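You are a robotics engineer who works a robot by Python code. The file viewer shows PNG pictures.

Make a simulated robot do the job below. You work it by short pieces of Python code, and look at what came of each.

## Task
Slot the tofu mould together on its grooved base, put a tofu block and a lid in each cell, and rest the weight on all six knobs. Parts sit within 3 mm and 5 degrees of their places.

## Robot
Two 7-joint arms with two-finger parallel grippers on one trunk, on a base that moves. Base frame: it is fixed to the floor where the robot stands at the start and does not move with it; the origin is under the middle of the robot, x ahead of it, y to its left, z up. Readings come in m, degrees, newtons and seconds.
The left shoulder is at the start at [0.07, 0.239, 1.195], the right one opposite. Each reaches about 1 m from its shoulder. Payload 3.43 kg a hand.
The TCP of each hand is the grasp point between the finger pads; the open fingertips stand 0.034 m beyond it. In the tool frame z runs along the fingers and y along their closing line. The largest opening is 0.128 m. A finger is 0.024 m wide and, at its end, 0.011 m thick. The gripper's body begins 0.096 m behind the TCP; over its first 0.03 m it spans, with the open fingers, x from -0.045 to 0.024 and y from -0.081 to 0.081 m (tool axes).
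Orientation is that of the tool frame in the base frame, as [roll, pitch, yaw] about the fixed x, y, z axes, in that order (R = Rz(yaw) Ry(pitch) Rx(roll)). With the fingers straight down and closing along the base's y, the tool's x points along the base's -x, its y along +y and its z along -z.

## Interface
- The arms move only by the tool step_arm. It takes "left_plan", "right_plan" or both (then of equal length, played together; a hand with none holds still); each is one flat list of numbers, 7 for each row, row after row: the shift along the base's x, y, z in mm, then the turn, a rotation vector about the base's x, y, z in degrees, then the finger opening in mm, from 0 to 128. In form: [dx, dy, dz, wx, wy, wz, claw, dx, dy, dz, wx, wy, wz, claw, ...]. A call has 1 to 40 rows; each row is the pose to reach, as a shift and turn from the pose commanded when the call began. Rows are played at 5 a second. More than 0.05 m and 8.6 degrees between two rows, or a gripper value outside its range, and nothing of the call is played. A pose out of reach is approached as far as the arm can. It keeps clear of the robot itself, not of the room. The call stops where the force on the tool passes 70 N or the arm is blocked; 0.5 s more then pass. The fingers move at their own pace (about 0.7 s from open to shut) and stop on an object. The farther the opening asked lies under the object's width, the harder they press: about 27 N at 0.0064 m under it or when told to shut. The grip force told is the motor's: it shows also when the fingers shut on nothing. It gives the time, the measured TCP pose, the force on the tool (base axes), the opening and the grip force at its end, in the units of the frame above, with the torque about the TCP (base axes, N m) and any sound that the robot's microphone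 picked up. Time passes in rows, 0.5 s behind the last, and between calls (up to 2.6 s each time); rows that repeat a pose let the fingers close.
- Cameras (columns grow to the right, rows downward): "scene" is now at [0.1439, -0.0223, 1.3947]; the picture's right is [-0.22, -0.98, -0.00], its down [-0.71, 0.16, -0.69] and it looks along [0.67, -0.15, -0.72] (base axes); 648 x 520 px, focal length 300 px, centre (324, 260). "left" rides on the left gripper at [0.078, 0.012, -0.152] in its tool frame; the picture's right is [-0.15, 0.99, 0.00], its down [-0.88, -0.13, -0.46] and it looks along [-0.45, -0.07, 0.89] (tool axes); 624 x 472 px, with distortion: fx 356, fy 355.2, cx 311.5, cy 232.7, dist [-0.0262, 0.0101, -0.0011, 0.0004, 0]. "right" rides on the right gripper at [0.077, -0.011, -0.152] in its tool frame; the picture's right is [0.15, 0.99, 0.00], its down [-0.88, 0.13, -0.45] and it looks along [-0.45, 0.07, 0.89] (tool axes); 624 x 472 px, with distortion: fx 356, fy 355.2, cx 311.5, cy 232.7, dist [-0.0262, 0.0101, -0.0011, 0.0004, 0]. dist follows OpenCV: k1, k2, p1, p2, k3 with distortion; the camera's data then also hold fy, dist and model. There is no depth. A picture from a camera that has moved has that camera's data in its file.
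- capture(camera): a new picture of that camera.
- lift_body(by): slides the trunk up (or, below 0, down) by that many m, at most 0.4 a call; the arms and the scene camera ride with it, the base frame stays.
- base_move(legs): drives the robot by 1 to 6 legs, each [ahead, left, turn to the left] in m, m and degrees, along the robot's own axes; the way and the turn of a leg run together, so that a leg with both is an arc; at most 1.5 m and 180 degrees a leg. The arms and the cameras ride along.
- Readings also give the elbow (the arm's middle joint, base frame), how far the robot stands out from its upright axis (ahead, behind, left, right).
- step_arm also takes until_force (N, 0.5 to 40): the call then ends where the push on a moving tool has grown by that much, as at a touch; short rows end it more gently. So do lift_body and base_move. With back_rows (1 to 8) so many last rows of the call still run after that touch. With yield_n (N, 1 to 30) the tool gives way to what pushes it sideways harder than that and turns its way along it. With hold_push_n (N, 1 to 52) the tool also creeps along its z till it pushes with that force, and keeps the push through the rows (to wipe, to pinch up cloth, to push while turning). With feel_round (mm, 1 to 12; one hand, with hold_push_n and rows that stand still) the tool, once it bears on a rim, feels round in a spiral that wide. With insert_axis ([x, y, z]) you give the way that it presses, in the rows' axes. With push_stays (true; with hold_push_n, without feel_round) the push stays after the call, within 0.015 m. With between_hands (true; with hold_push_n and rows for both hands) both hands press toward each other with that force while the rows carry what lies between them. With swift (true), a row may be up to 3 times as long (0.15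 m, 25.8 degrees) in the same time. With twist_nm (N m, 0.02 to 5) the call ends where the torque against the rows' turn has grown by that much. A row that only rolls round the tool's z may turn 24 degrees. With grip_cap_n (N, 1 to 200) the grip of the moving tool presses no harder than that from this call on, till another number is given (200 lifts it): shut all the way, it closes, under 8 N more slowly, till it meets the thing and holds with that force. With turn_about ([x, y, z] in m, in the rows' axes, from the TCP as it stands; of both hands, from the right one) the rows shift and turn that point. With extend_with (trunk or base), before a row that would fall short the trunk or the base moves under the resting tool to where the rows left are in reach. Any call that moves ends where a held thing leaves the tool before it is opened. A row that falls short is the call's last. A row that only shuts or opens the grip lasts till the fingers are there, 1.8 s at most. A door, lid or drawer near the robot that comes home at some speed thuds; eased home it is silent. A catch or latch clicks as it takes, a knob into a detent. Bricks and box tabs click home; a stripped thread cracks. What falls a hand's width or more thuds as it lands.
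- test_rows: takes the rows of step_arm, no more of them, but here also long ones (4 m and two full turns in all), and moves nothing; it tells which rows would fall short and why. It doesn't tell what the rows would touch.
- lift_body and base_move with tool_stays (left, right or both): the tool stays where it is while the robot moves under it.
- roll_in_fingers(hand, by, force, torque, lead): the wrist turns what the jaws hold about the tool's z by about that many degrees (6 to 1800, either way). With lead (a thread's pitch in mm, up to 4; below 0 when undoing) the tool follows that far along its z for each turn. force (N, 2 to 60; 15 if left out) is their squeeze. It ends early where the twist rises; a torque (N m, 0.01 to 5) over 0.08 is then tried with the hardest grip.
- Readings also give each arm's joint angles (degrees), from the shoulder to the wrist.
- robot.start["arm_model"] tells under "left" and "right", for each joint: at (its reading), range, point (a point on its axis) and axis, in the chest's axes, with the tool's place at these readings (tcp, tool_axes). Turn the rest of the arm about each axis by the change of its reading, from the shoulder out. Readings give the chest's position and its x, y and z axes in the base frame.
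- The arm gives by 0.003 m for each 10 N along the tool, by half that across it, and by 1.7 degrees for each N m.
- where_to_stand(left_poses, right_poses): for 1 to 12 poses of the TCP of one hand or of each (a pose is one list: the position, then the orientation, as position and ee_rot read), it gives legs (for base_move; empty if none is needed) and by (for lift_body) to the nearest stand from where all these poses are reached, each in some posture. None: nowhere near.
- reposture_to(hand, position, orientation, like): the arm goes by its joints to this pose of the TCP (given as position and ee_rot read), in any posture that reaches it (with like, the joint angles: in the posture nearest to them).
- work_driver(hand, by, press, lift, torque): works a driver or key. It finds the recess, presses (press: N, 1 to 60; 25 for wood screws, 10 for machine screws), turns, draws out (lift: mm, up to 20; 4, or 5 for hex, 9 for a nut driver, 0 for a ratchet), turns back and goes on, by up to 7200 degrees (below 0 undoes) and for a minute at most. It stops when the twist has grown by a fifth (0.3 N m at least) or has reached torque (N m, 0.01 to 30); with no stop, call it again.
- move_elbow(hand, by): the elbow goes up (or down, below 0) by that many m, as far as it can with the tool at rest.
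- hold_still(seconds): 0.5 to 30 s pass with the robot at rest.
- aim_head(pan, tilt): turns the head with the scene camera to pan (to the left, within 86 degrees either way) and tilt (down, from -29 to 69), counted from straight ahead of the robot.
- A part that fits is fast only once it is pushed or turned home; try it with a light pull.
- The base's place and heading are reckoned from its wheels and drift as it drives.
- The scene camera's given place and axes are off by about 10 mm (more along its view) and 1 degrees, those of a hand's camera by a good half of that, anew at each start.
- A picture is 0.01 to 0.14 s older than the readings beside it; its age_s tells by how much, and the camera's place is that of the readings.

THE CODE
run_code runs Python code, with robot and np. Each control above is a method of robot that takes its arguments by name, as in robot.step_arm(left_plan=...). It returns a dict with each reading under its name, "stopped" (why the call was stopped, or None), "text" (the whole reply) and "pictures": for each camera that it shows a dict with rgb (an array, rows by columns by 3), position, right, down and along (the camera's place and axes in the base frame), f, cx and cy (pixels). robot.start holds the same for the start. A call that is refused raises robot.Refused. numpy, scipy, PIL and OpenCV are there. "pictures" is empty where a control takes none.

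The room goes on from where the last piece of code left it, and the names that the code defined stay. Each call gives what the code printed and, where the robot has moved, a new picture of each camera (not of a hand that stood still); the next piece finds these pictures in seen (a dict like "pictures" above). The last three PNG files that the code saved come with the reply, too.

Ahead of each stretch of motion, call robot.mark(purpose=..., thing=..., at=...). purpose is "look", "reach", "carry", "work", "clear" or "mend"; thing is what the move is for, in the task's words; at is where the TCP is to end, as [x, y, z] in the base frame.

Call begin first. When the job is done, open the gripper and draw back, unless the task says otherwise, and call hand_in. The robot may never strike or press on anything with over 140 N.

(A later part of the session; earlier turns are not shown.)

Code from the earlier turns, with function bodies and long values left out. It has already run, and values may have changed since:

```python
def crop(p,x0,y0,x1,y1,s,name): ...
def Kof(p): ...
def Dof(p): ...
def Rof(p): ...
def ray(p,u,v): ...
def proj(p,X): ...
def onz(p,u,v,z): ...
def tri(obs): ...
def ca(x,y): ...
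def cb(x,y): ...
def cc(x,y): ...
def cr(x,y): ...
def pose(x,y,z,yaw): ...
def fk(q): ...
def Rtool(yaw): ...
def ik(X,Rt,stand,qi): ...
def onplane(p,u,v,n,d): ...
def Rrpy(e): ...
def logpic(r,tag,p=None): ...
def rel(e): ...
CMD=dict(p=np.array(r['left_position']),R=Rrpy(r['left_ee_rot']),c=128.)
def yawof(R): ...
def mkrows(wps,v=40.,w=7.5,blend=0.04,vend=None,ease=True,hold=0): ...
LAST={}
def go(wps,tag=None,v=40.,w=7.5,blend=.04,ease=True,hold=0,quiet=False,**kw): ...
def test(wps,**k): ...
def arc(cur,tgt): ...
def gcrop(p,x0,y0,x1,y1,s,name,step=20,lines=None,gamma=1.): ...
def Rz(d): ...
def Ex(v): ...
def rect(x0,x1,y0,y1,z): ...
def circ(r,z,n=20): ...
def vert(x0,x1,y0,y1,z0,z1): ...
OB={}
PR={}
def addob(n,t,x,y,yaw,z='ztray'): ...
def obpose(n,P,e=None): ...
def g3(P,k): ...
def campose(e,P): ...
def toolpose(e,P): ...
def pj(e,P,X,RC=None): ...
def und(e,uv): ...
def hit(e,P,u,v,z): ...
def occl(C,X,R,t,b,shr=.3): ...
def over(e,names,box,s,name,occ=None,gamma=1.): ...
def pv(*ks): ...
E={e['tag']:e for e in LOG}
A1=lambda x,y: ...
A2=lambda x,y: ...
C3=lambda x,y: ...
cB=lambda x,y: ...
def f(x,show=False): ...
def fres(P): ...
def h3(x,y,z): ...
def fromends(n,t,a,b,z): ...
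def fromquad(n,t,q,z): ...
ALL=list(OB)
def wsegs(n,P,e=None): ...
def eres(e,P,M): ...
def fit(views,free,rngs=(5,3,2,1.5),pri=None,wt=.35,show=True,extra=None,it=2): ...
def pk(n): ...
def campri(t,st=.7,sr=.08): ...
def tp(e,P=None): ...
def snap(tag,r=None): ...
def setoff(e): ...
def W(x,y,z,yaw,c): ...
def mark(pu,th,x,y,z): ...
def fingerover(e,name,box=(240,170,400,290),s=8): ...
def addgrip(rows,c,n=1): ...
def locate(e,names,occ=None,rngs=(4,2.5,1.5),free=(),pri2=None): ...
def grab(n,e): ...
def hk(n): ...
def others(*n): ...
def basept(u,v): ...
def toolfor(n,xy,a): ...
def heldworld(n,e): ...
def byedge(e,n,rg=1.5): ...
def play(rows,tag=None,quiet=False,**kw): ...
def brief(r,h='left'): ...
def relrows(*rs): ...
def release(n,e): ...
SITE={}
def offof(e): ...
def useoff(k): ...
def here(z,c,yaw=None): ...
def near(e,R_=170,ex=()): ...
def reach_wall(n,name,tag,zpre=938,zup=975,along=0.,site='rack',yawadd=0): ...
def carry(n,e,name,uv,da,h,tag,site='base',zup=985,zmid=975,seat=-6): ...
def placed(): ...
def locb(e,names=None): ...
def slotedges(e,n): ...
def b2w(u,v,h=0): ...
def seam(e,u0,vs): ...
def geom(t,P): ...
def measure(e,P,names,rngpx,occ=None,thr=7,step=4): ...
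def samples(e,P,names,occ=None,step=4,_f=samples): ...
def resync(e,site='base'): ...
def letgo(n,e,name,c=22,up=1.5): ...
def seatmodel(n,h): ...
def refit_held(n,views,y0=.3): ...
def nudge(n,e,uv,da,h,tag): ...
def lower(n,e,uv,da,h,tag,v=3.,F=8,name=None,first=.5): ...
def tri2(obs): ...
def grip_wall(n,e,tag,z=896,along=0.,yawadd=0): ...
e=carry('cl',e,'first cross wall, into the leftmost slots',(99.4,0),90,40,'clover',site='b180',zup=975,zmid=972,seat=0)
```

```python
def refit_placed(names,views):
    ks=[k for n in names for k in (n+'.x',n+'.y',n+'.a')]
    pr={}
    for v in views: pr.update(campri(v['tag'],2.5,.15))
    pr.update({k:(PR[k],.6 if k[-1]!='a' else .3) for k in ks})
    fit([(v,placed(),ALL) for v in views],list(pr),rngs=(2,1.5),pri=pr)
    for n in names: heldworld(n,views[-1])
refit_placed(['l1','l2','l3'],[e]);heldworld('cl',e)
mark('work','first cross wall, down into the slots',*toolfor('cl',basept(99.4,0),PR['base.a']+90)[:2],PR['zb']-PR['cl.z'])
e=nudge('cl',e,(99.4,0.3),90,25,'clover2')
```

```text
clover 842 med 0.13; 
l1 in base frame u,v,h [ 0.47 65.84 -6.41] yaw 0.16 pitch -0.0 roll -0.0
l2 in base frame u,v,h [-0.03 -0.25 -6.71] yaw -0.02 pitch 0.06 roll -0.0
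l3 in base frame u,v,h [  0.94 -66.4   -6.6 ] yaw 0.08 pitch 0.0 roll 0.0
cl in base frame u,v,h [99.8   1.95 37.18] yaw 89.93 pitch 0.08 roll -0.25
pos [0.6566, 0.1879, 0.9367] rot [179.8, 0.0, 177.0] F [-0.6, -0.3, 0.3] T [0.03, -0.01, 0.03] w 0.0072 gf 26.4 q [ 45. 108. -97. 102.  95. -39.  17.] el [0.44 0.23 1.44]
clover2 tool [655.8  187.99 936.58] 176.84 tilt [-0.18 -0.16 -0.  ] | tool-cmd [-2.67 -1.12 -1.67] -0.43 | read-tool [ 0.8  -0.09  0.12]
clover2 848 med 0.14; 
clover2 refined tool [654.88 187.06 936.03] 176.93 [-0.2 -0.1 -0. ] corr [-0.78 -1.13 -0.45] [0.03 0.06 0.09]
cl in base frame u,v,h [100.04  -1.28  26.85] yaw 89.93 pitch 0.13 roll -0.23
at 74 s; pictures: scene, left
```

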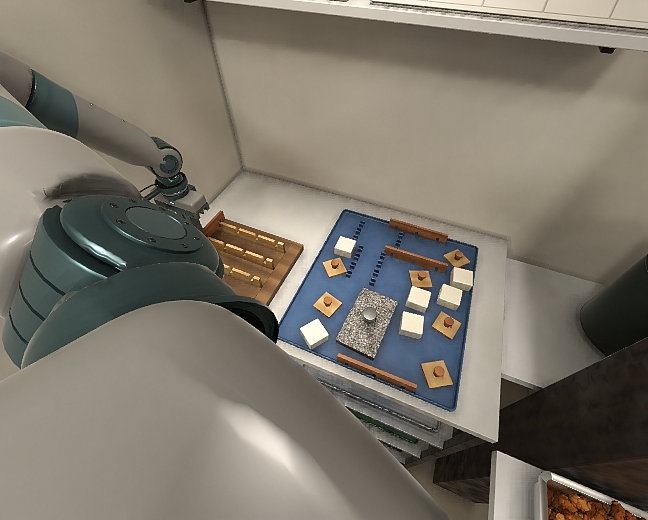

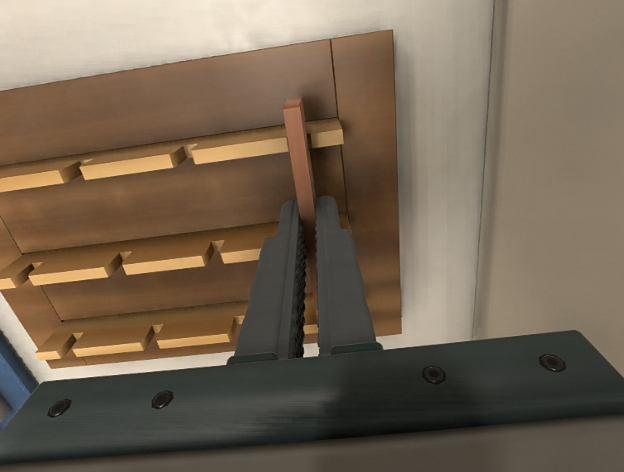

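```python
e=snap('clover3');locb(e);heldworld('cl',e)
print(np.abs(e['p']['rgb'].astype(int)-E['clover2']['p']['rgb']).mean())
```

```text
clover3 tool [655.8  187.99 936.58] 176.84 tilt [-0.18 -0.16 -0.  ] | tool-cmd [-2.67 -1.12 -1.67] -0.43 | read-tool [ 0.8  -0.09  0.12]
clover3 848 med 0.14; 
clover3 refined tool [654.88 187.06 936.03] 176.93 [-0.2 -0.1 -0. ] corr [-0.78 -1.13 -0.45] [0.03 0.06 0.09]
cl in base frame u,v,h [100.04  -1.28  26.84] yaw 89.93 pitch 0.13 roll -0.23
5.339509316601478
at 74 s; pictures: none, as the robot has not moved
```

```python
SITE['b180']=offof(E['clover'])
e=lower('cl',e,(99.4,-.2),90,-1.2,'clin',name='first cross wall, down into the slots',F=8,v=4.5,first=1.5)
sav={k:PR[k] for k in hk('cl')};refit_held('cl',[e]);heldworld('cl',e)
over(e,ALL,(150,0,450,380),3,'a.png')
```

```text
pos [0.656, 0.1858, 0.9103] rot [179.9, 0.0, 176.8] F [-0.2, -0.2, 1.2] T [-0.01, 0.1, 0.01] w 0.0072 gf 27.1 q [ 44. 106. -99. 100.  95. -36.  18.] el [0.46 0.23 1.42]
clin tool [654.56 186.19 909.65] 176.89 tilt [-0.18 -0.07 -0.  ] | tool-cmd [-2.9  -2.48 -0.6 ] -0.45 | read-tool [ 1.44 -0.39  0.65]
clin 699 med 0.22; 
clin refined tool [654.33 186.   908.71] 176.95 [-0.13 -0.27 -0.  ] corr [-0.78 -0.08 -1.26] [-0.07 -0.2   0.06]
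cl in base frame u,v,h [98.89 -0.94 -0.4 ] yaw 89.95 pitch 0.3 roll -0.16
clin 65 med 0.14; 
{'cl.x': -25.31, 'cl.y': 0.36, 'cl.z': -50.24, 'cl.a': -0.1, 'cl.rx': 0.0, 'cl.ry': np.float64(0.03)}
cl in base frame u,v,h [98.9  -1.07 -0.39] yaw 89.94 pitch 0.3 roll -0.12
at 76 s; pictures: scene, left, a.png
```

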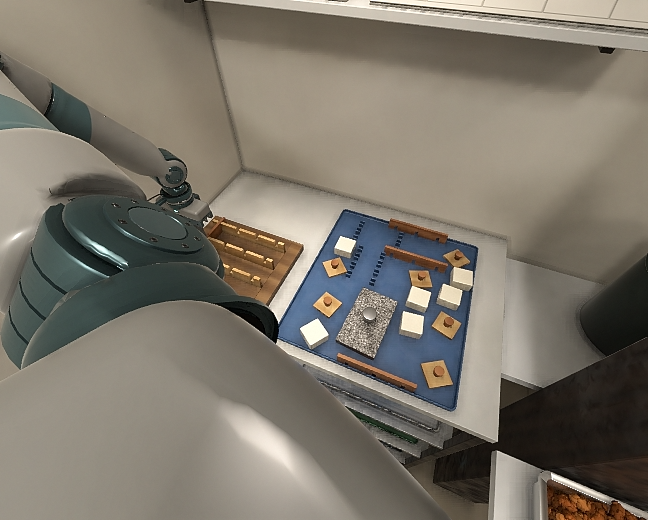

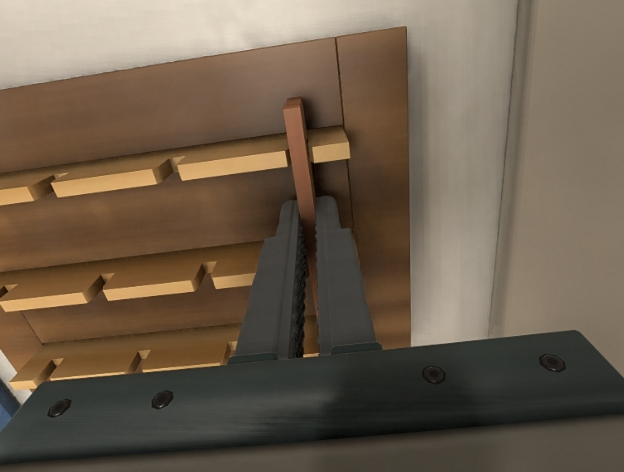

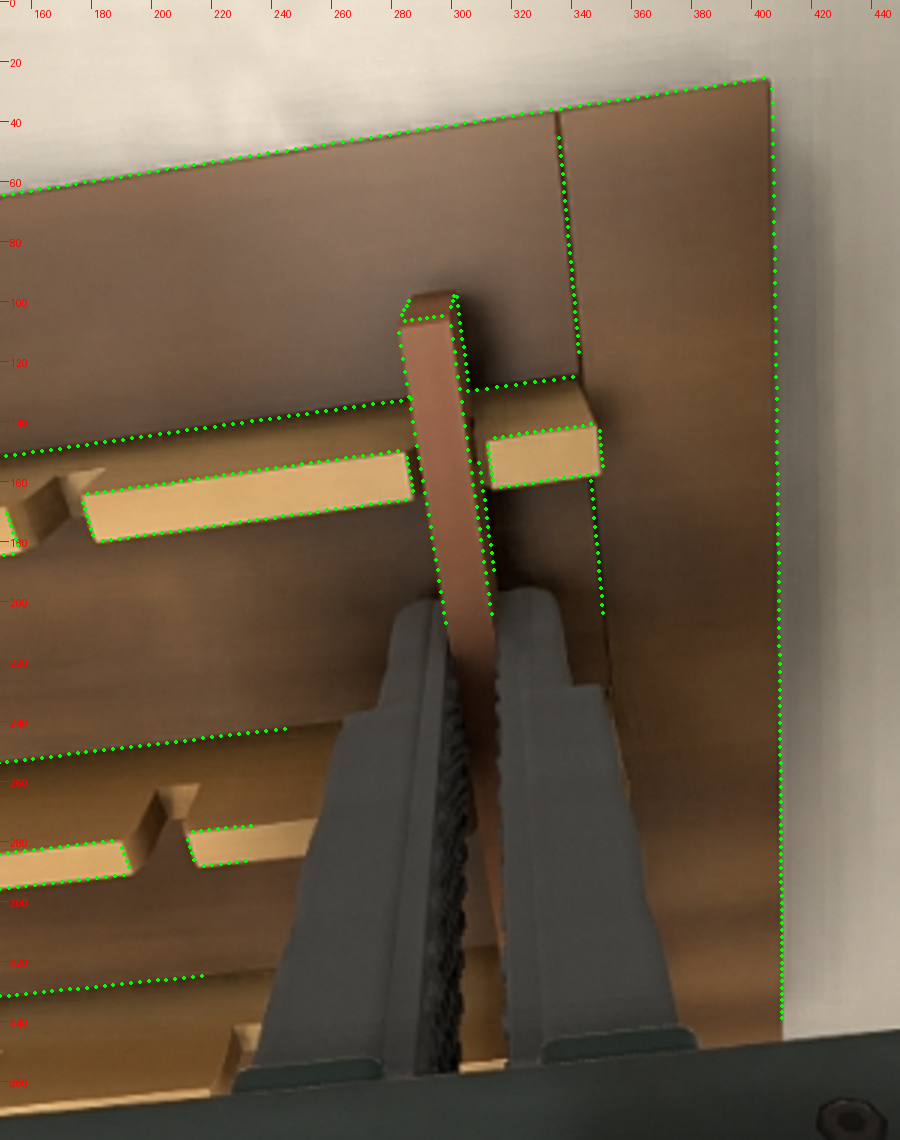

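```python
letgo('cl',e,'first cross wall');seatmodel('cl',0);OB['cl']['skip']=range(4,16)
e=reach_wall('cm','second cross wall of the mould','cmpre',zpre=932,zup=968,along=25,site='rack')
print(offof(e))
over(e,ALL,(100,0,524,380),3,'a.png')
```

```text
pos [0.842, -0.3759, 0.9328] rot [180.0, 0.0, 87.7] F [0.1, -0.3, 0.0] T [-0.01, -0.02, 0.02] w 0.0224 gf 0.1 q [ 63.  45. -76.  86.  71. -83. -23.] el [ 0.7  -0.07  1.22]
cmpre tool [ 841.22 -377.01  931.91] 87.54 tilt [ 0.06 -0.07  0.  ] | tool-cmd [-4.54 -2.93 -1.94] -0.18 | read-tool [0.78 1.11 0.89]
cmpre 314 med 0.13; 
cmpre refined tool [ 841.86 -377.29  931.04] 87.46 [ 0.02 -0.03  0.  ] corr [ 0.65 -0.42 -0.79] [ 0.04 -0.04 -0.08]
cmpre 119 med 0.11; 
cm [ 842.58 -403.6    87.6 ] -> [842.48, -403.7, 87.5]
{'p': array([-3.9009, -3.2116, -2.811 ]), 'a': np.float64(-0.25919218806890854)}
at 81 s; pictures: scene, left, a.png
```

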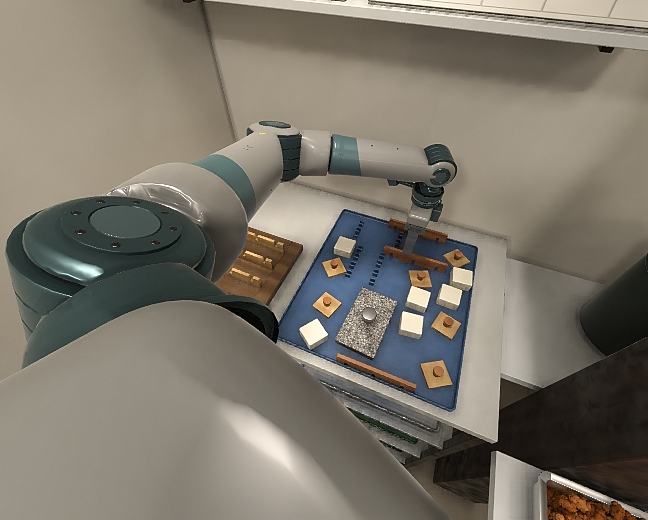

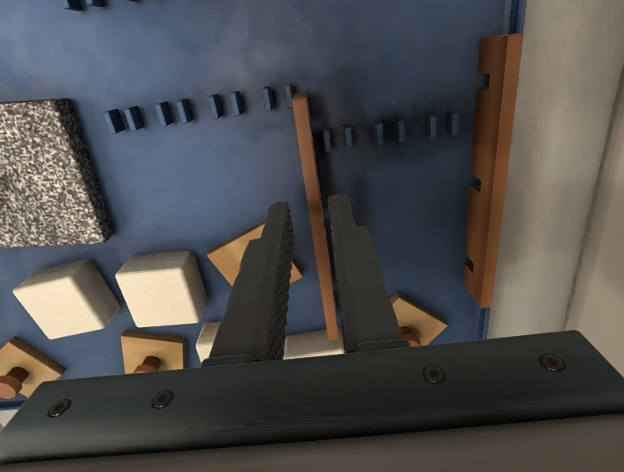

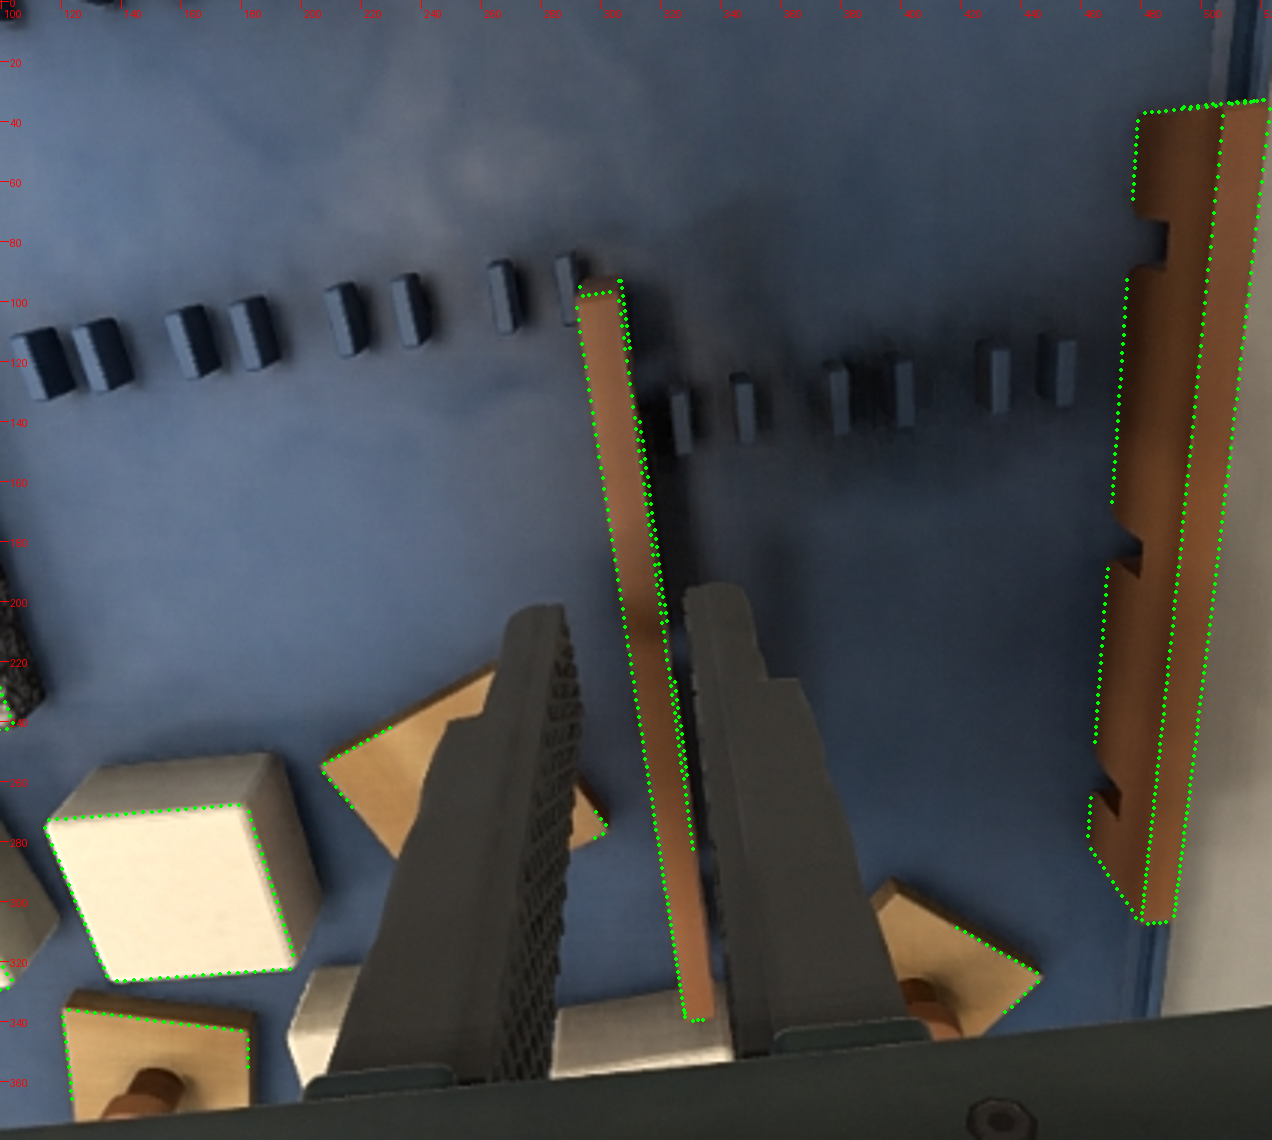

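```python
SITE['rack']=offof(e)
e=grip_wall('cm',e,'cmgrip',z=890,along=25)
assert LAST['r']['left_grip_width']>.006
e=carry('cm',e,'second cross wall, into the second slots',(33.4,0),90,40,'cmover',site='b180',zup=975,zmid=972,seat=0)
locb(e);refit_held('cm',[E['cmgrip'],e]);refit_placed(['l1','l2','l3','cl'],[e]);heldworld('cm',e);print(offof(e))
over(e,ALL,(0,0,624,380),2,'a.png')
```

```text
pos [0.8441, -0.3772, 0.8924] rot [179.7, 0.1, 87.6] F [-0.1, 0.4, 0.6] T [0.03, 0.0, 0.02] w 0.0073 gf 26.9 q [ 60.  43. -77.  82.  69. -79. -24.] el [ 0.69 -0.08  1.2 ]
cmgrip tool [ 843.61 -378.84  891.78] 87.57 tilt [-0.3 -0.1 -0. ] | tool-cmd [-3.86 -3.32 -1.03] -0.19 | read-tool [0.49 1.64 0.62]
cmgrip 383 med 0.14; 
cmgrip refined tool [ 843.45 -379.49  890.62] 87.46 [-0.32 -0.02 -0.  ] corr [-0.06 -0.9  -1.03] [ 0.08 -0.02 -0.11]
held cm [-24.22   0.17 -50.43] 0.04 0.32 -0.02
cmgrip 66 med 0.09; 
{'cm.x': -24.32, 'cm.y': 0.36, 'cm.z': -50.41, 'cm.a': -0.04, 'cm.rx': -0.02, 'cm.ry': np.float64(-0.02)}
pos [0.6544, 0.1219, 0.952] rot [179.6, -0.2, 176.9] F [0.4, -0.5, 0.2] T [-0.03, 0.01, 0.03] w 0.0073 gf 26.8 q [ 43. 108. -90. 112.  86. -44.  32.] el [0.45 0.23 1.44]
cmover tool [655.25 122.75 952.98] 176.88 tilt [-0.43  0.18  0.  ] | tool-cmd [-0.83 -0.41 -0.43] -0.35 | read-tool [-0.85 -0.85 -0.98]
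cmover 1089 med 0.19; 
cmover refined tool [653.71 122.08 950.94] 176.99 [-0.38  0.04  0.  ] corr [-1.94 -0.66 -2.25] [-0.06 -0.14  0.11]
cmgrip 67 med 0.13; cmover 67 med 0.13; 
{'cm.x': -24.32, 'cm.y': 0.33, 'cm.z': -50.41, 'cm.a': -0.07, 'cm.rx': -0.04, 'cm.ry': np.float64(-0.02)}
cmover 1095 med 0.14; 
l1 in base frame u,v,h [ 0.23 65.56 -6.41] yaw -0.04 pitch -0.0 roll -0.0
l2 in base frame u,v,h [ 0.15 -0.47 -6.71] yaw -0.09 pitch 0.06 roll -0.0
l3 in base frame u,v,h [  0.2 -66.6  -6.6] yaw 0.0 pitch 0.0 roll 0.0
cl in base frame u,v,h [99.13 -0.91  0.  ] yaw 89.95 pitch 0.0 roll 0.0
cm in base frame u,v,h [35.39 -2.77 41.66] yaw 89.97 pitch -0.12 roll -0.4
{'p': array([-2.1692, -0.9768, -2.3244]), 'a': np.float64(-0.26756014581860654)}
at 88 s; pictures: scene, left, a.png
```

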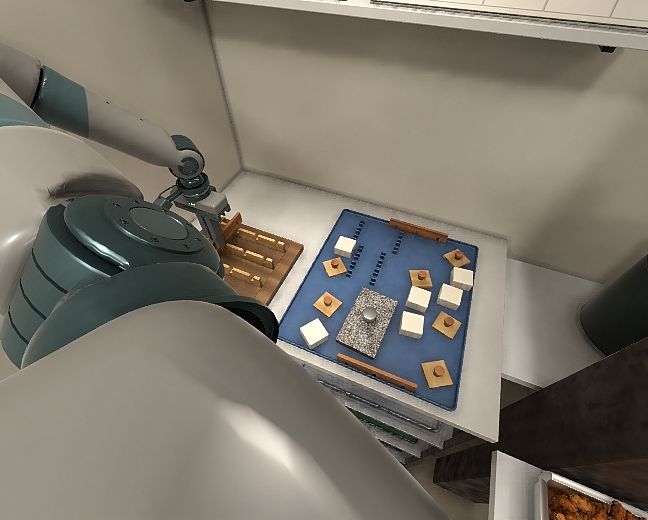

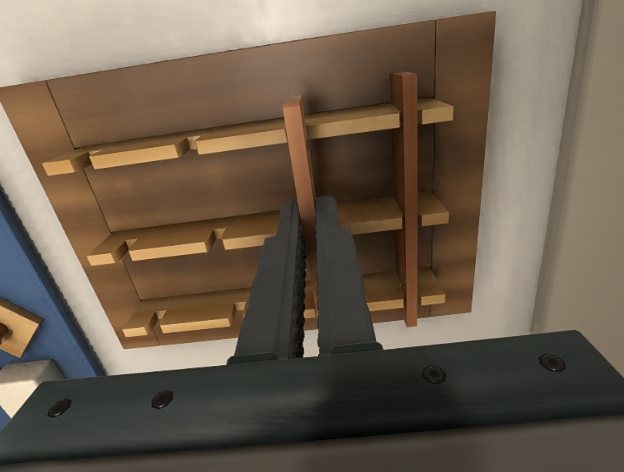

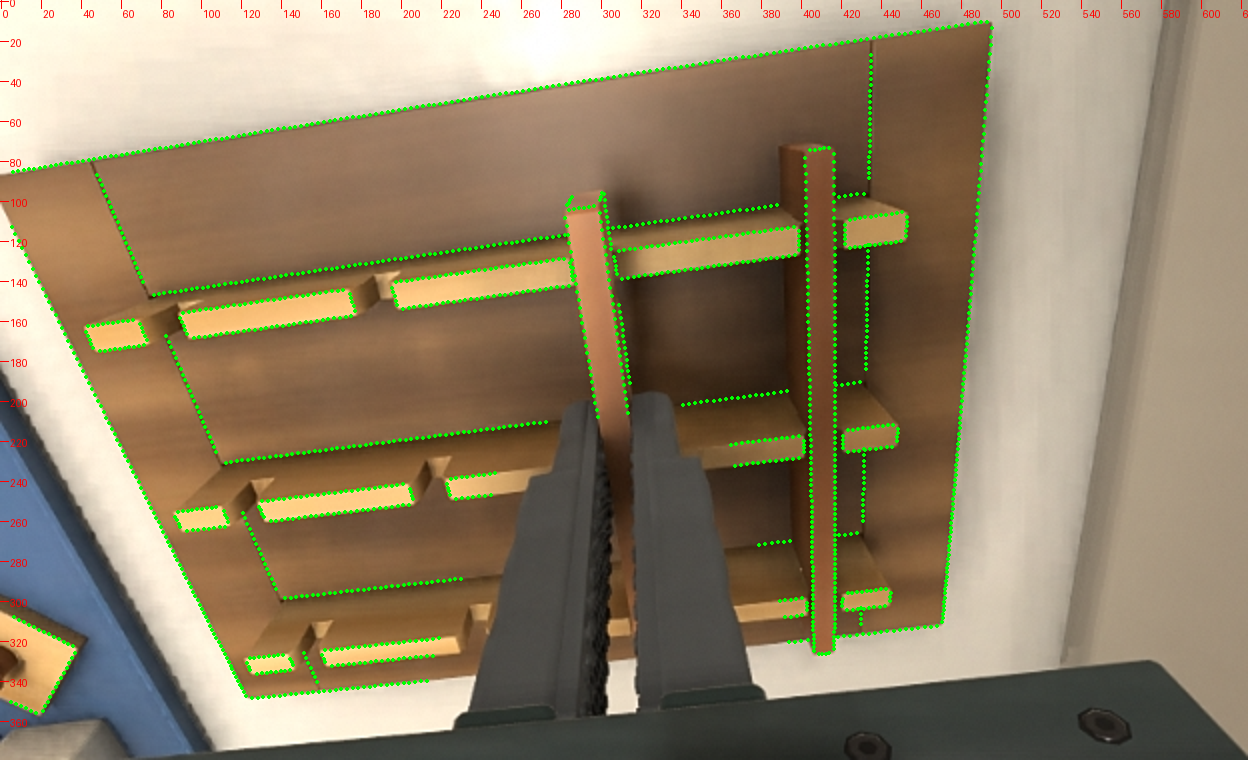

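```python
SITE['b180']=offof(e);CMD['R']=CMD['R']@Ex([-.3,0,0])
def slot_in(n,e,u,name):
    e=lower(n,e,(u,-.5),90,26,n+'mid',name=name,F=8,v=5,first=1.5)
    l,yw=heldworld(n,e)
    if LAST['r']['stopped'] or abs(l[0]-u)>1.8 or abs(l[1]+.5)>1.8: print('CHECK');return e
    e=lower(n,e,(u,-.5),90,-1.2,n+'in',name=name,F=8,v=5,first=2)
    refit_held(n,[e]);heldworld(n,e);return e
e=slot_in('cm',e,33.2,'second cross wall, down into the slots')
```

```text
pos [0.6515, 0.1204, 0.9378] rot [-179.8, 0.0, 177.1] F [0.5, 0.0, -0.6] T [-0.01, 0.01, -0.02] w 0.0073 gf 27.0 q [ 43. 107. -92. 111.  84. -41.  34.] el [0.45 0.23 1.43]
cmmid tool [651.09 119.62 937.43] 176.9 tilt [ 0.07 -0.01  0.  ] | tool-cmd [-2.53 -1.79 -0.27] -0.36 | read-tool [0.41 0.78 0.37]
cmmid 1120 med 0.21; 
cmmid refined tool [650.66 118.95 936.09] 176.93 [ 0.08  0.12 -0.  ] corr [-0.08 -0.74 -1.15] [0.01 0.13 0.03]
cm in base frame u,v,h [31.59  0.31 26.66] yaw 89.94 pitch -0.13 roll 0.04
cm in base frame u,v,h [31.59  0.31 26.66] yaw 89.94 pitch -0.13 roll 0.04
pos [0.6524, 0.1212, 0.9109] rot [-179.8, -0.1, 177.1] F [0.0, 0.6, 0.0] T [0.02, 0.04, -0.02] w 0.0073 gf 26.7 q [ 41. 104. -94. 109.  83. -38.  35.] el [0.47 0.22 1.42]
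    ["stopped in row 7 (left hand): the force on the tool changed by as much as was asked; the commanded pose now lies on the row's line, as far along as the tool got"]
cmin tool [651.32 119.57 909.79] 176.88 tilt [ 0.05  0.01 -0.  ] | tool-cmd [-3.08 -3.32 -1.11] -0.44 | read-tool [1.08 1.63 1.11]
cmin 1050 med 0.17; 
cmin refined tool [651.63 120.48 909.4 ] 176.92 [ 0.07  0.04 -0.  ] corr [ 0.37  0.91 -0.37] [-0.02  0.02  0.04]
cm in base frame u,v,h [33.17 -0.65  0.  ] yaw 89.93 pitch -0.05 roll 0.03
cmin 66 med 0.11; 
{'cm.x': -24.42, 'cm.y': 0.34, 'cm.z': -50.4, 'cm.a': -0.11, 'cm.rx': -0.0, 'cm.ry': np.float64(-0.02)}
cm in base frame u,v,h [33.16 -0.74  0.01] yaw 89.89 pitch -0.05 roll 0.07
at 92 s; pictures: scene, left
```

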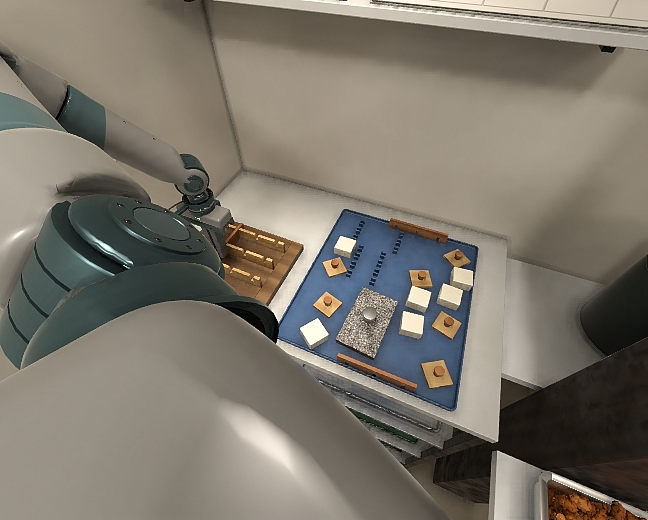

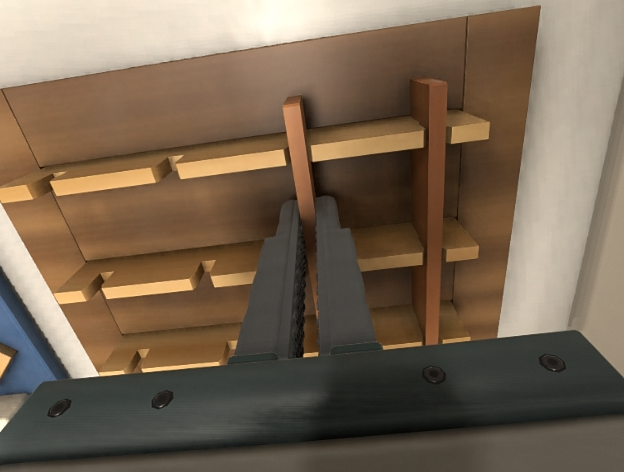

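```python
for t,uv in [('l3pre',(478,20)),('l3pre',(464,335)),('cmpre',(612,60)),('cmpre',(562,315))]: print(t,hit(E[t],PR,*uv,838))
gcrop(E['cmpre']['p'],480,0,624,340,3,'a.png')
useoff('rack');x,y,a=[PR[k] for k in pk('cf')]
test([here(968,22),W(x+1,y+25,968,a,22),W(x+1,y+25,890,a,22)])
```

```text
l3pre [1057.66   -201.3888  838.    ]
l3pre [1051.336  -459.8583  838.    ]
cmpre [1043.9534 -330.0866  838.    ]
cmpre [1040.9873 -538.3209  838.    ]
every row is in reach
at 92 s; pictures: scene, a.png
```

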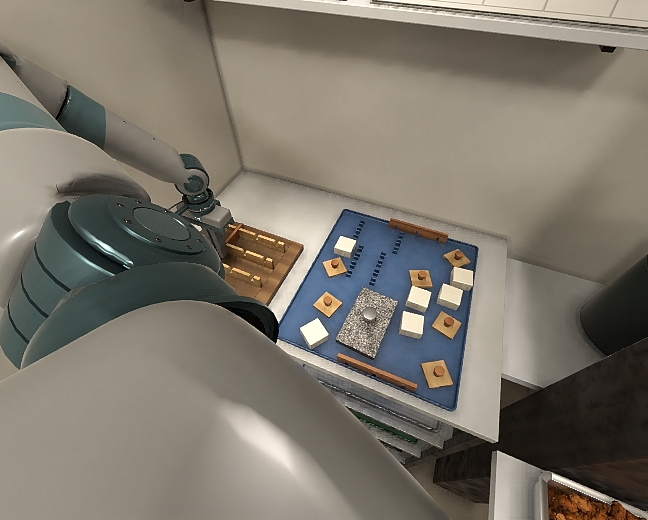

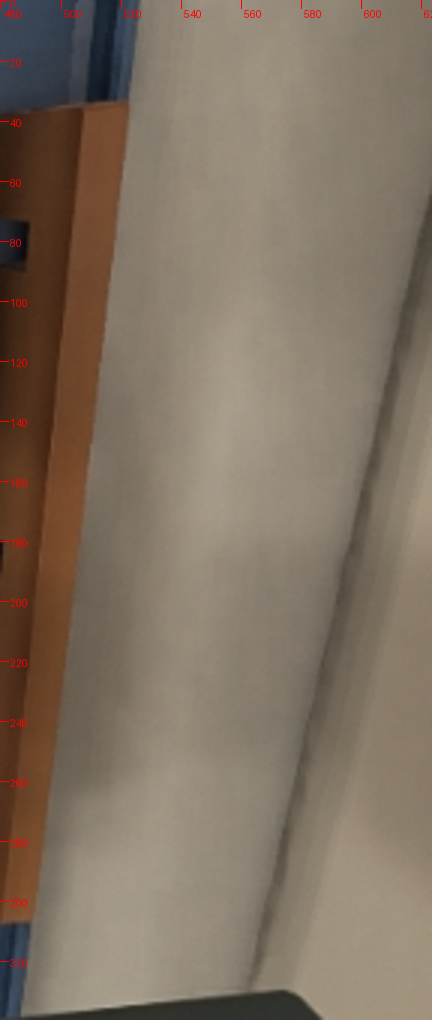

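```python
letgo('cm',e,'second cross wall');seatmodel('cm',0);OB['cm']['skip']=range(4,16)
e=reach_wall('cf','third cross wall of the mould','cfpre',zpre=932,zup=968,along=25,site='rack')
print(offof(e))
over(e,ALL,(100,0,524,380),3,'a.png')
```

```text
pos [0.9615, -0.3663, 0.935] rot [-179.8, -0.2, 87.5] F [-0.3, -0.8, 0.0] T [-0.01, -0.05, 0.02] w 0.0223 gf 0.0 q [ 67.  36. -73.  55.  73. -82. -46.] el [ 0.71 -0.14  1.23]
cfpre tool [ 961.47 -367.68  933.77] 87.44 tilt [ 0.15  0.27 -0.  ] | tool-cmd [-2.7  -3.29 -1.04] -0.11 | read-tool [0.03 1.38 1.23]
cfpre 6 med 0.05; 
cfpre refined tool [ 961.29 -367.88  933.98] 87.43 [ 0.16  0.25 -0.  ] corr [-0.15 -0.16  0.19] [-0.01  0.01 -0.  ]
cfpre 140 med 0.09; 
cf [ 959.08 -392.57   87.29] -> [958.93, -392.68, 87.38]
{'p': array([-2.881 , -3.4893, -0.8338]), 'a': np.float64(-0.11789870808340197)}
at 97 s; pictures: scene, left, a.png
```

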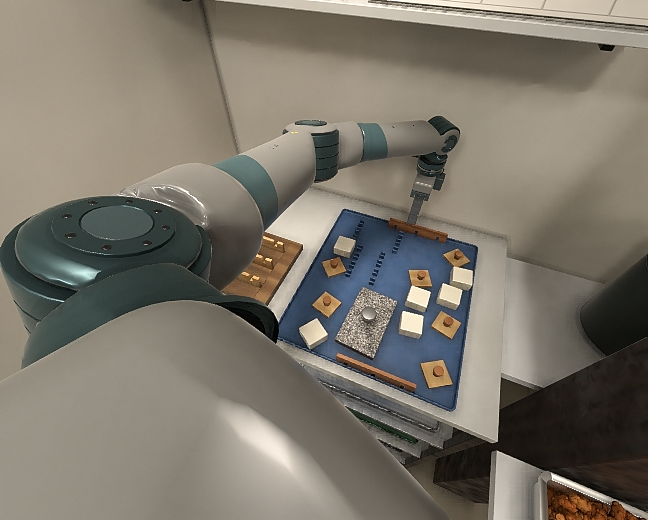

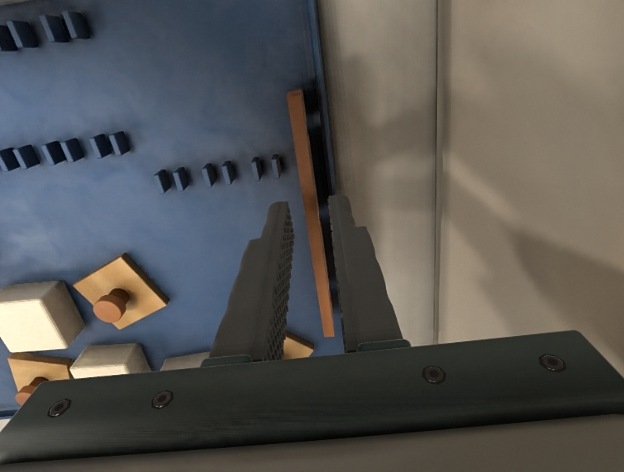

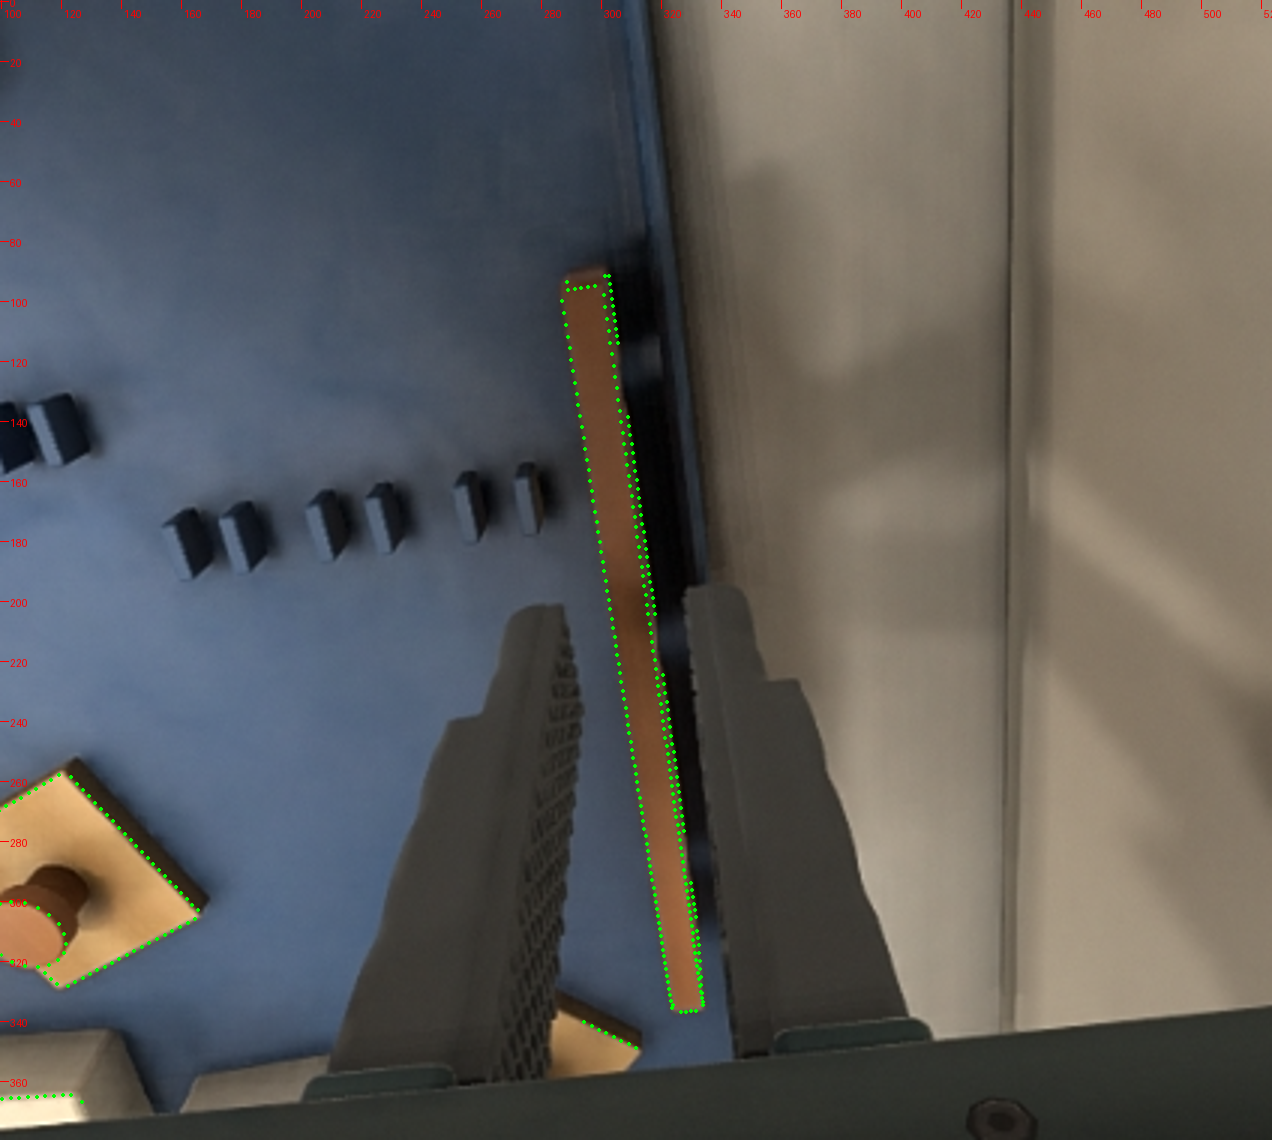

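```python
def near(e,R_=170,ex=()):
    t=tp(e)[0];return [n for n in ALL if n not in ex and not OB[n].get('held') and np.hypot(PR[n+'.x']-t[0],PR[n+'.y']-t[1])<R_+70+(120 if n=='base' else 0)]
e=grip_wall('cf',e,'cfgrip',z=890,along=25)
assert LAST['r']['left_grip_width']>.006
e=carry('cf',e,'third cross wall, into the third slots',(-32.8,-.5),90,40,'cfover',site='b180',zup=975,zmid=972,seat=0)
locb(e);refit_held('cf',[e]);refit_placed(['l1','l2','l3','cl','cm'],[e]);heldworld('cf',e);print(offof(e))
over(e,ALL,(250,70,350,230),6,'a.png')
```

```text
pos [0.9617, -0.3673, 0.8892] rot [-179.6, -0.1, 87.5] F [-0.6, 0.4, 0.0] T [-0.02, 0.0, 0.0] w 0.0069 gf 27.0 q [ 65.  33. -74.  49.  74. -78. -48.] el [ 0.7  -0.16  1.21]
cfgrip tool [ 961.   -367.76  889.93] 87.44 tilt [ 0.4   0.04 -0.  ] | tool-cmd [-1.95 -3.54 -0.9 ] -0.06 | read-tool [ 0.7   0.46 -0.73]
cfgrip 88 med 0.17; 
cfgrip refined tool [ 961.47 -368.32  889.46] 87.46 [ 0.37  0.03 -0.  ] corr [ 0.36 -0.54 -0.47] [-0.01 -0.03  0.02]
held cf [-24.48   1.15 -49.27] -0.08 -0.37 0.03
cfgrip 53 med 0.13; 
{'cf.x': -23.88, 'cf.y': 0.39, 'cf.z': -49.16, 'cf.a': -0.06, 'cf.rx': -0.12, 'cf.ry': np.float64(0.03)}
pos [0.6513, 0.0526, 0.9485] rot [-179.9, -0.3, 177.1] F [-0.1, -0.2, 0.3] T [0.03, 0.01, -0.03] w 0.0069 gf 27.4 q [ 41. 104. -84. 119.  77. -48.  47.] el [0.47 0.22 1.42]
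cfover tool [651.45  51.97 948.7 ] 177.08 tilt [-0.03  0.29  0.  ] | tool-cmd [ 0.94 -3.57 -1.75] -0.16 | read-tool [-0.15  0.63 -0.2 ]
cfover 1173 med 0.15; 
cfover refined tool [650.01  52.09 947.79] 177.07 [-0.03  0.28  0.  ] corr [-1.45  0.12 -0.93] [ 0.   -0.01 -0.01]
cfover 65 med 0.11; 
{'cf.x': -23.54, 'cf.y': 0.35, 'cf.z': -49.13, 'cf.a': -0.08, 'cf.rx': -0.05, 'cf.ry': np.float64(0.03)}
cfover 1172 med 0.11; 
l1 in base frame u,v,h [ 0.14 65.6  -6.41] yaw -0.04 pitch -0.0 roll -0.0
l2 in base frame u,v,h [ 0.11 -0.51 -6.71] yaw -0.13 pitch 0.06 roll -0.0
l3 in base frame u,v,h [  0.05 -66.69  -6.6 ] yaw 0.0 pitch 0.0 roll 0.0
cl in base frame u,v,h [99.31 -0.54  0.  ] yaw 89.93 pitch 0.0 roll 0.0
cm in base frame u,v,h [33.35 -0.59  0.  ] yaw 89.98 pitch 0.0 roll 0.0
cf in base frame u,v,h [-34.96  -1.69  39.68] yaw 90.07 pitch -0.23 roll -0.04
{'p': array([-0.5433, -3.2971, -2.564 ]), 'a': np.float64(-0.17414546408087972)}
at 104 s; pictures: scene, left, a.png
```

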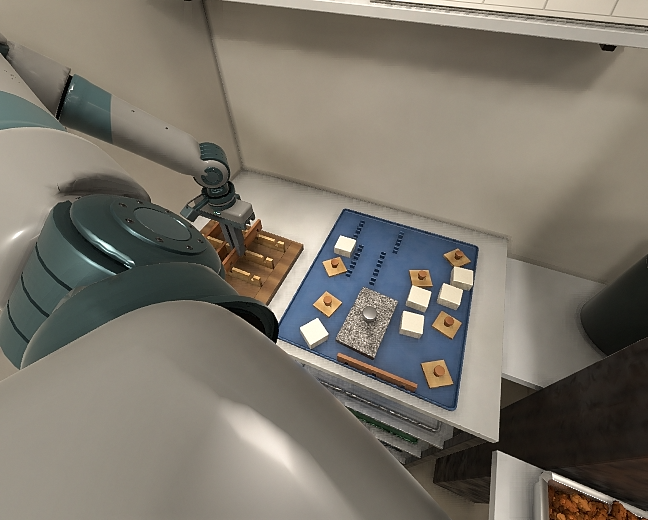

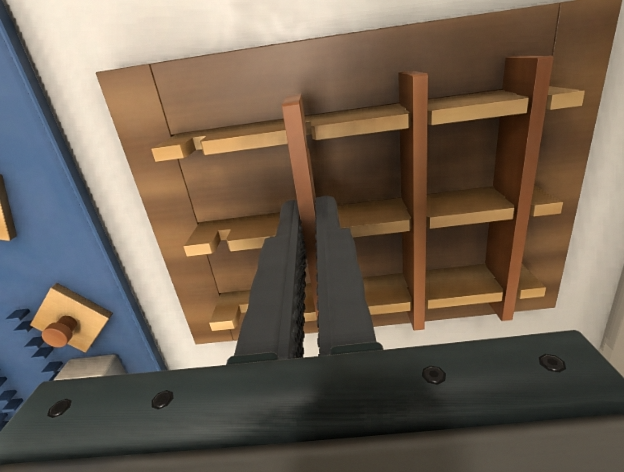

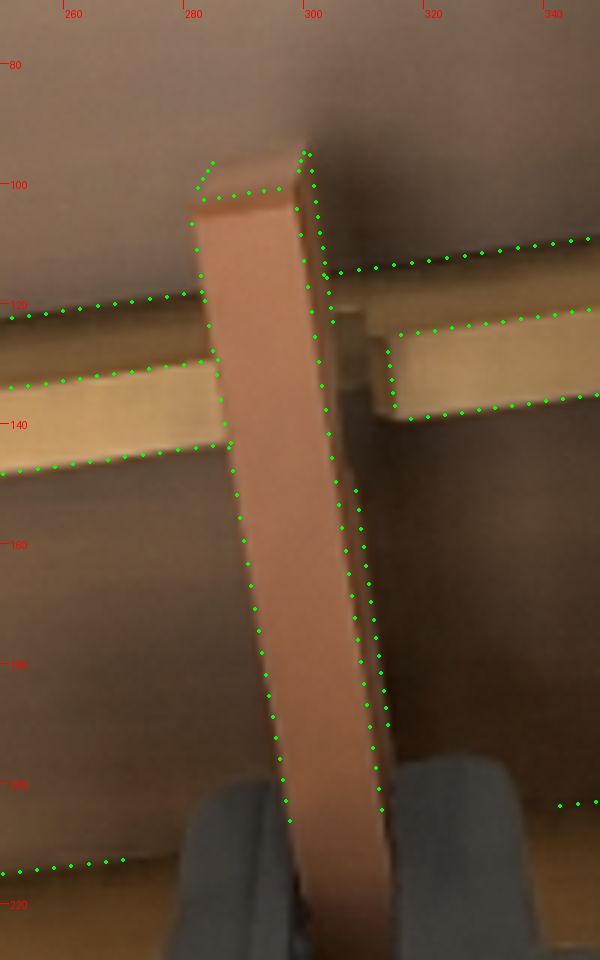

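```python
PR['cf.x']=-24.65
fit([(e,['cf'],ALL)],['cf.x'],rngs=(1.2,1.2));pv('cf.x');heldworld('cf',e)
SITE['b180']=dict(p=np.array([-1.5,-2.6,-2.3]),a=-.2)
e=slot_in('cf',e,-32.9,'third cross wall, down into the slots')
```

```text
cfover 62 med 0.09; 
{'cf.x': -24.88}
cf in base frame u,v,h [-34.96  -3.03  39.68] yaw 90.07 pitch -0.23 roll -0.04
pos [0.6493, 0.055, 0.9361] rot [179.9, -0.4, 177.0] F [1.1, -0.5, -0.1] T [0.02, 0.01, 0.0] w 0.0069 gf 26.9 q [ 40. 104. -86. 119.  76. -46.  48.] el [0.47 0.22 1.42]
cfmid tool [647.31  54.53 935.26] 176.98 tilt [ 0.01  0.26 -0.  ] | tool-cmd [-0.57 -3.24 -1.4 ] -0.19 | read-tool [1.99 0.47 0.84]
cfmid 1187 med 0.12; 
cfmid refined tool [646.34  54.37 935.15] 176.97 [ 0.02  0.28 -0.  ] corr [-0.9  -0.13 -0.08] [-0.01  0.03 -0.  ]
cf in base frame u,v,h [-33.08   0.72  26.93] yaw 89.98 pitch -0.25 roll -0.03
cf in base frame u,v,h [-33.08   0.72  26.93] yaw 89.98 pitch -0.25 roll -0.03
pos [0.6482, 0.056, 0.9093] rot [180.0, -0.1, 177.1] F [1.4, 0.3, 1.4] T [0.02, 0.04, -0.03] w 0.0069 gf 26.7 q [ 38. 101. -88. 117.  73. -43.  50.] el [0.49 0.21 1.4 ]
cfin tool [647.18  55.55 909.29] 177.1 tilt [ 0.05  0.09 -0.  ] | tool-cmd [-1.69 -2.31  0.88] -0.09 | read-tool [1.02 0.45 0.01]
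cfin 730 med 0.2; 
cfin refined tool [646.47  54.19 908.59] 177.07 [ 0.03  0.   -0.  ] corr [-0.94 -1.36 -0.82] [ 0.02 -0.09 -0.03]
cf in base frame u,v,h [-33.22   0.34   0.49] yaw 90.08 pitch 0.03 roll -0.02
cfin 65 med 0.11; 
{'cf.x': -24.52, 'cf.y': 0.37, 'cf.z': -49.13, 'cf.a': -0.08, 'cf.rx': 0.04, 'cf.ry': np.float64(0.03)}
cf in base frame u,v,h [-33.24   0.71   0.49] yaw 90.08 pitch 0.03 roll 0.07
at 107 s; pictures: scene, left
```

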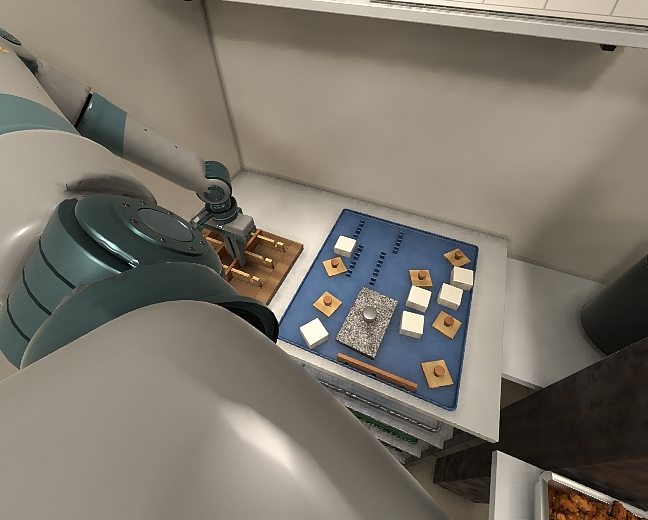

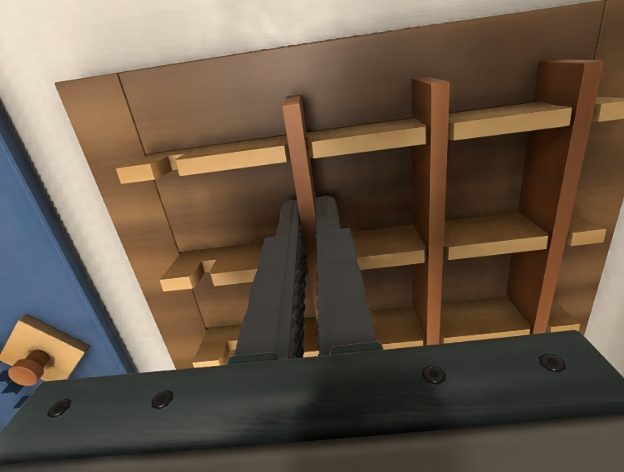

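```python
useoff('rack');x,y,a=[PR[k] for k in pk('cn')];x+=25*np.cos(np.radians(a));y+=25*np.sin(np.radians(a));print(x,y,a)
wp=[here(962,22),W(610,-240,962,120,22),W(x,y,950,a,22),W(x,y,928,a,22)]
test(wp,blend=.06);test(wp+[W(x,y,890,a,22)],blend=.06)
x1,y1=PR['t1.x'],PR['t1.y']
for z in (900,930,950): test([here(962,22),W(610,-200,962,150,22),W(x1,y1,z,142,22)])
```

```text
486.9825865503551 -352.92310889441217 87.839787852828
every row is in reach
every row is in reach
every row is in reach
left hand would fall short: row 11, 12 (row 11: joint 4 at its end (1 is at the shoulder); short by 0.013 m and 1.0 degrees; the last pose is in reach with the trunk moved by 0.05 m; with extend_with the robot looks for a place from which the rows are in reach)
left hand would fall short: row 11, 12 (row 11: joint 4 at its end (1 is at the shoulder); short by 0.024 m and 2.0 degrees; the last pose is in reach with the trunk moved by 0.05 m; with extend_with the robot looks for a place from which the rows are in reach)
at 107 s; pictures: scene
```

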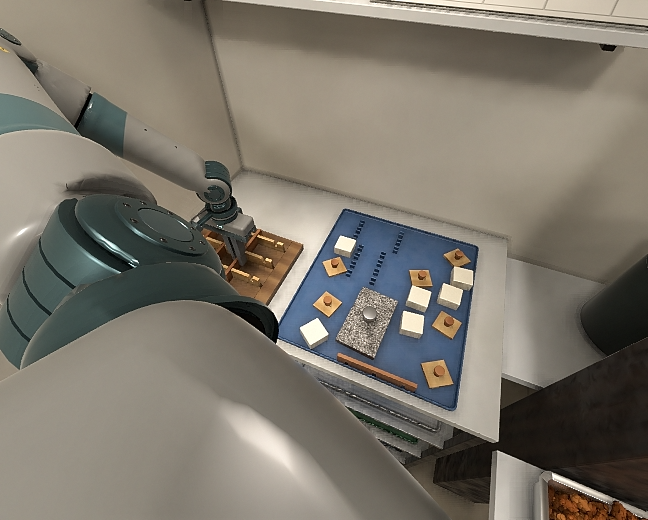

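```python
letgo('cf',e,'third cross wall');seatmodel('cf',0);OB['cf']['skip']=range(4,16)
mark('reach','fourth cross wall of the mould',x,y,890)
wp=[here(975,22),W(610,-240,962,120,22),W(x,y,950,a,22),W(x,y,928,a,22)]
go(wp,blend=.05)
e=snap('cnpre');n='cn';locate(e,near(e,ex=[n]));old=[PR[k] for k in pk(n)]
fit([(e,[n],ALL)],pk(n),rngs=(4,3,2,1.5),pri={k:(PR[k],1.5) for k in pk(n)});print(n,np.round(old,2),'->',[round(PR[k],2) for k in pk(n)]);print(offof(e))
over(e,ALL,(200,0,624,380),3,'a.png')
```

```text
pos [0.4879, -0.3529, 0.9313] rot [-180.0, 0.1, 87.9] F [0.1, -0.3, 0.3] T [0.05, -0.02, 0.0] w 0.022 gf 0.0 q [ 49.  44. -86. 142.  52. -97.  32.] el [ 0.65 -0.06  1.15]
cnpre tool [ 487.22 -352.92  931.8 ] 87.91 tilt [ 0.02 -0.07  0.  ] | tool-cmd [-3.66 -3.21  0.99] -0.18 | read-tool [ 0.68  0.02 -0.5 ]
cnpre 271 med 0.38; 
cnpre refined tool [ 486.59 -352.93  930.5 ] 87.95 [ 0.07 -0.07  0.  ] corr [-0.55 -0.02 -1.31] [0.01 0.05 0.04]
cnpre 126 med 0.13; 
cn [ 486.04 -377.91   87.84] -> [485.89, -377.62, 87.84]
{'p': array([-4.2972, -3.2211, -0.3116]), 'a': np.float64(-0.14953909237732432)}
at 112 s; pictures: scene, left, a.png
```

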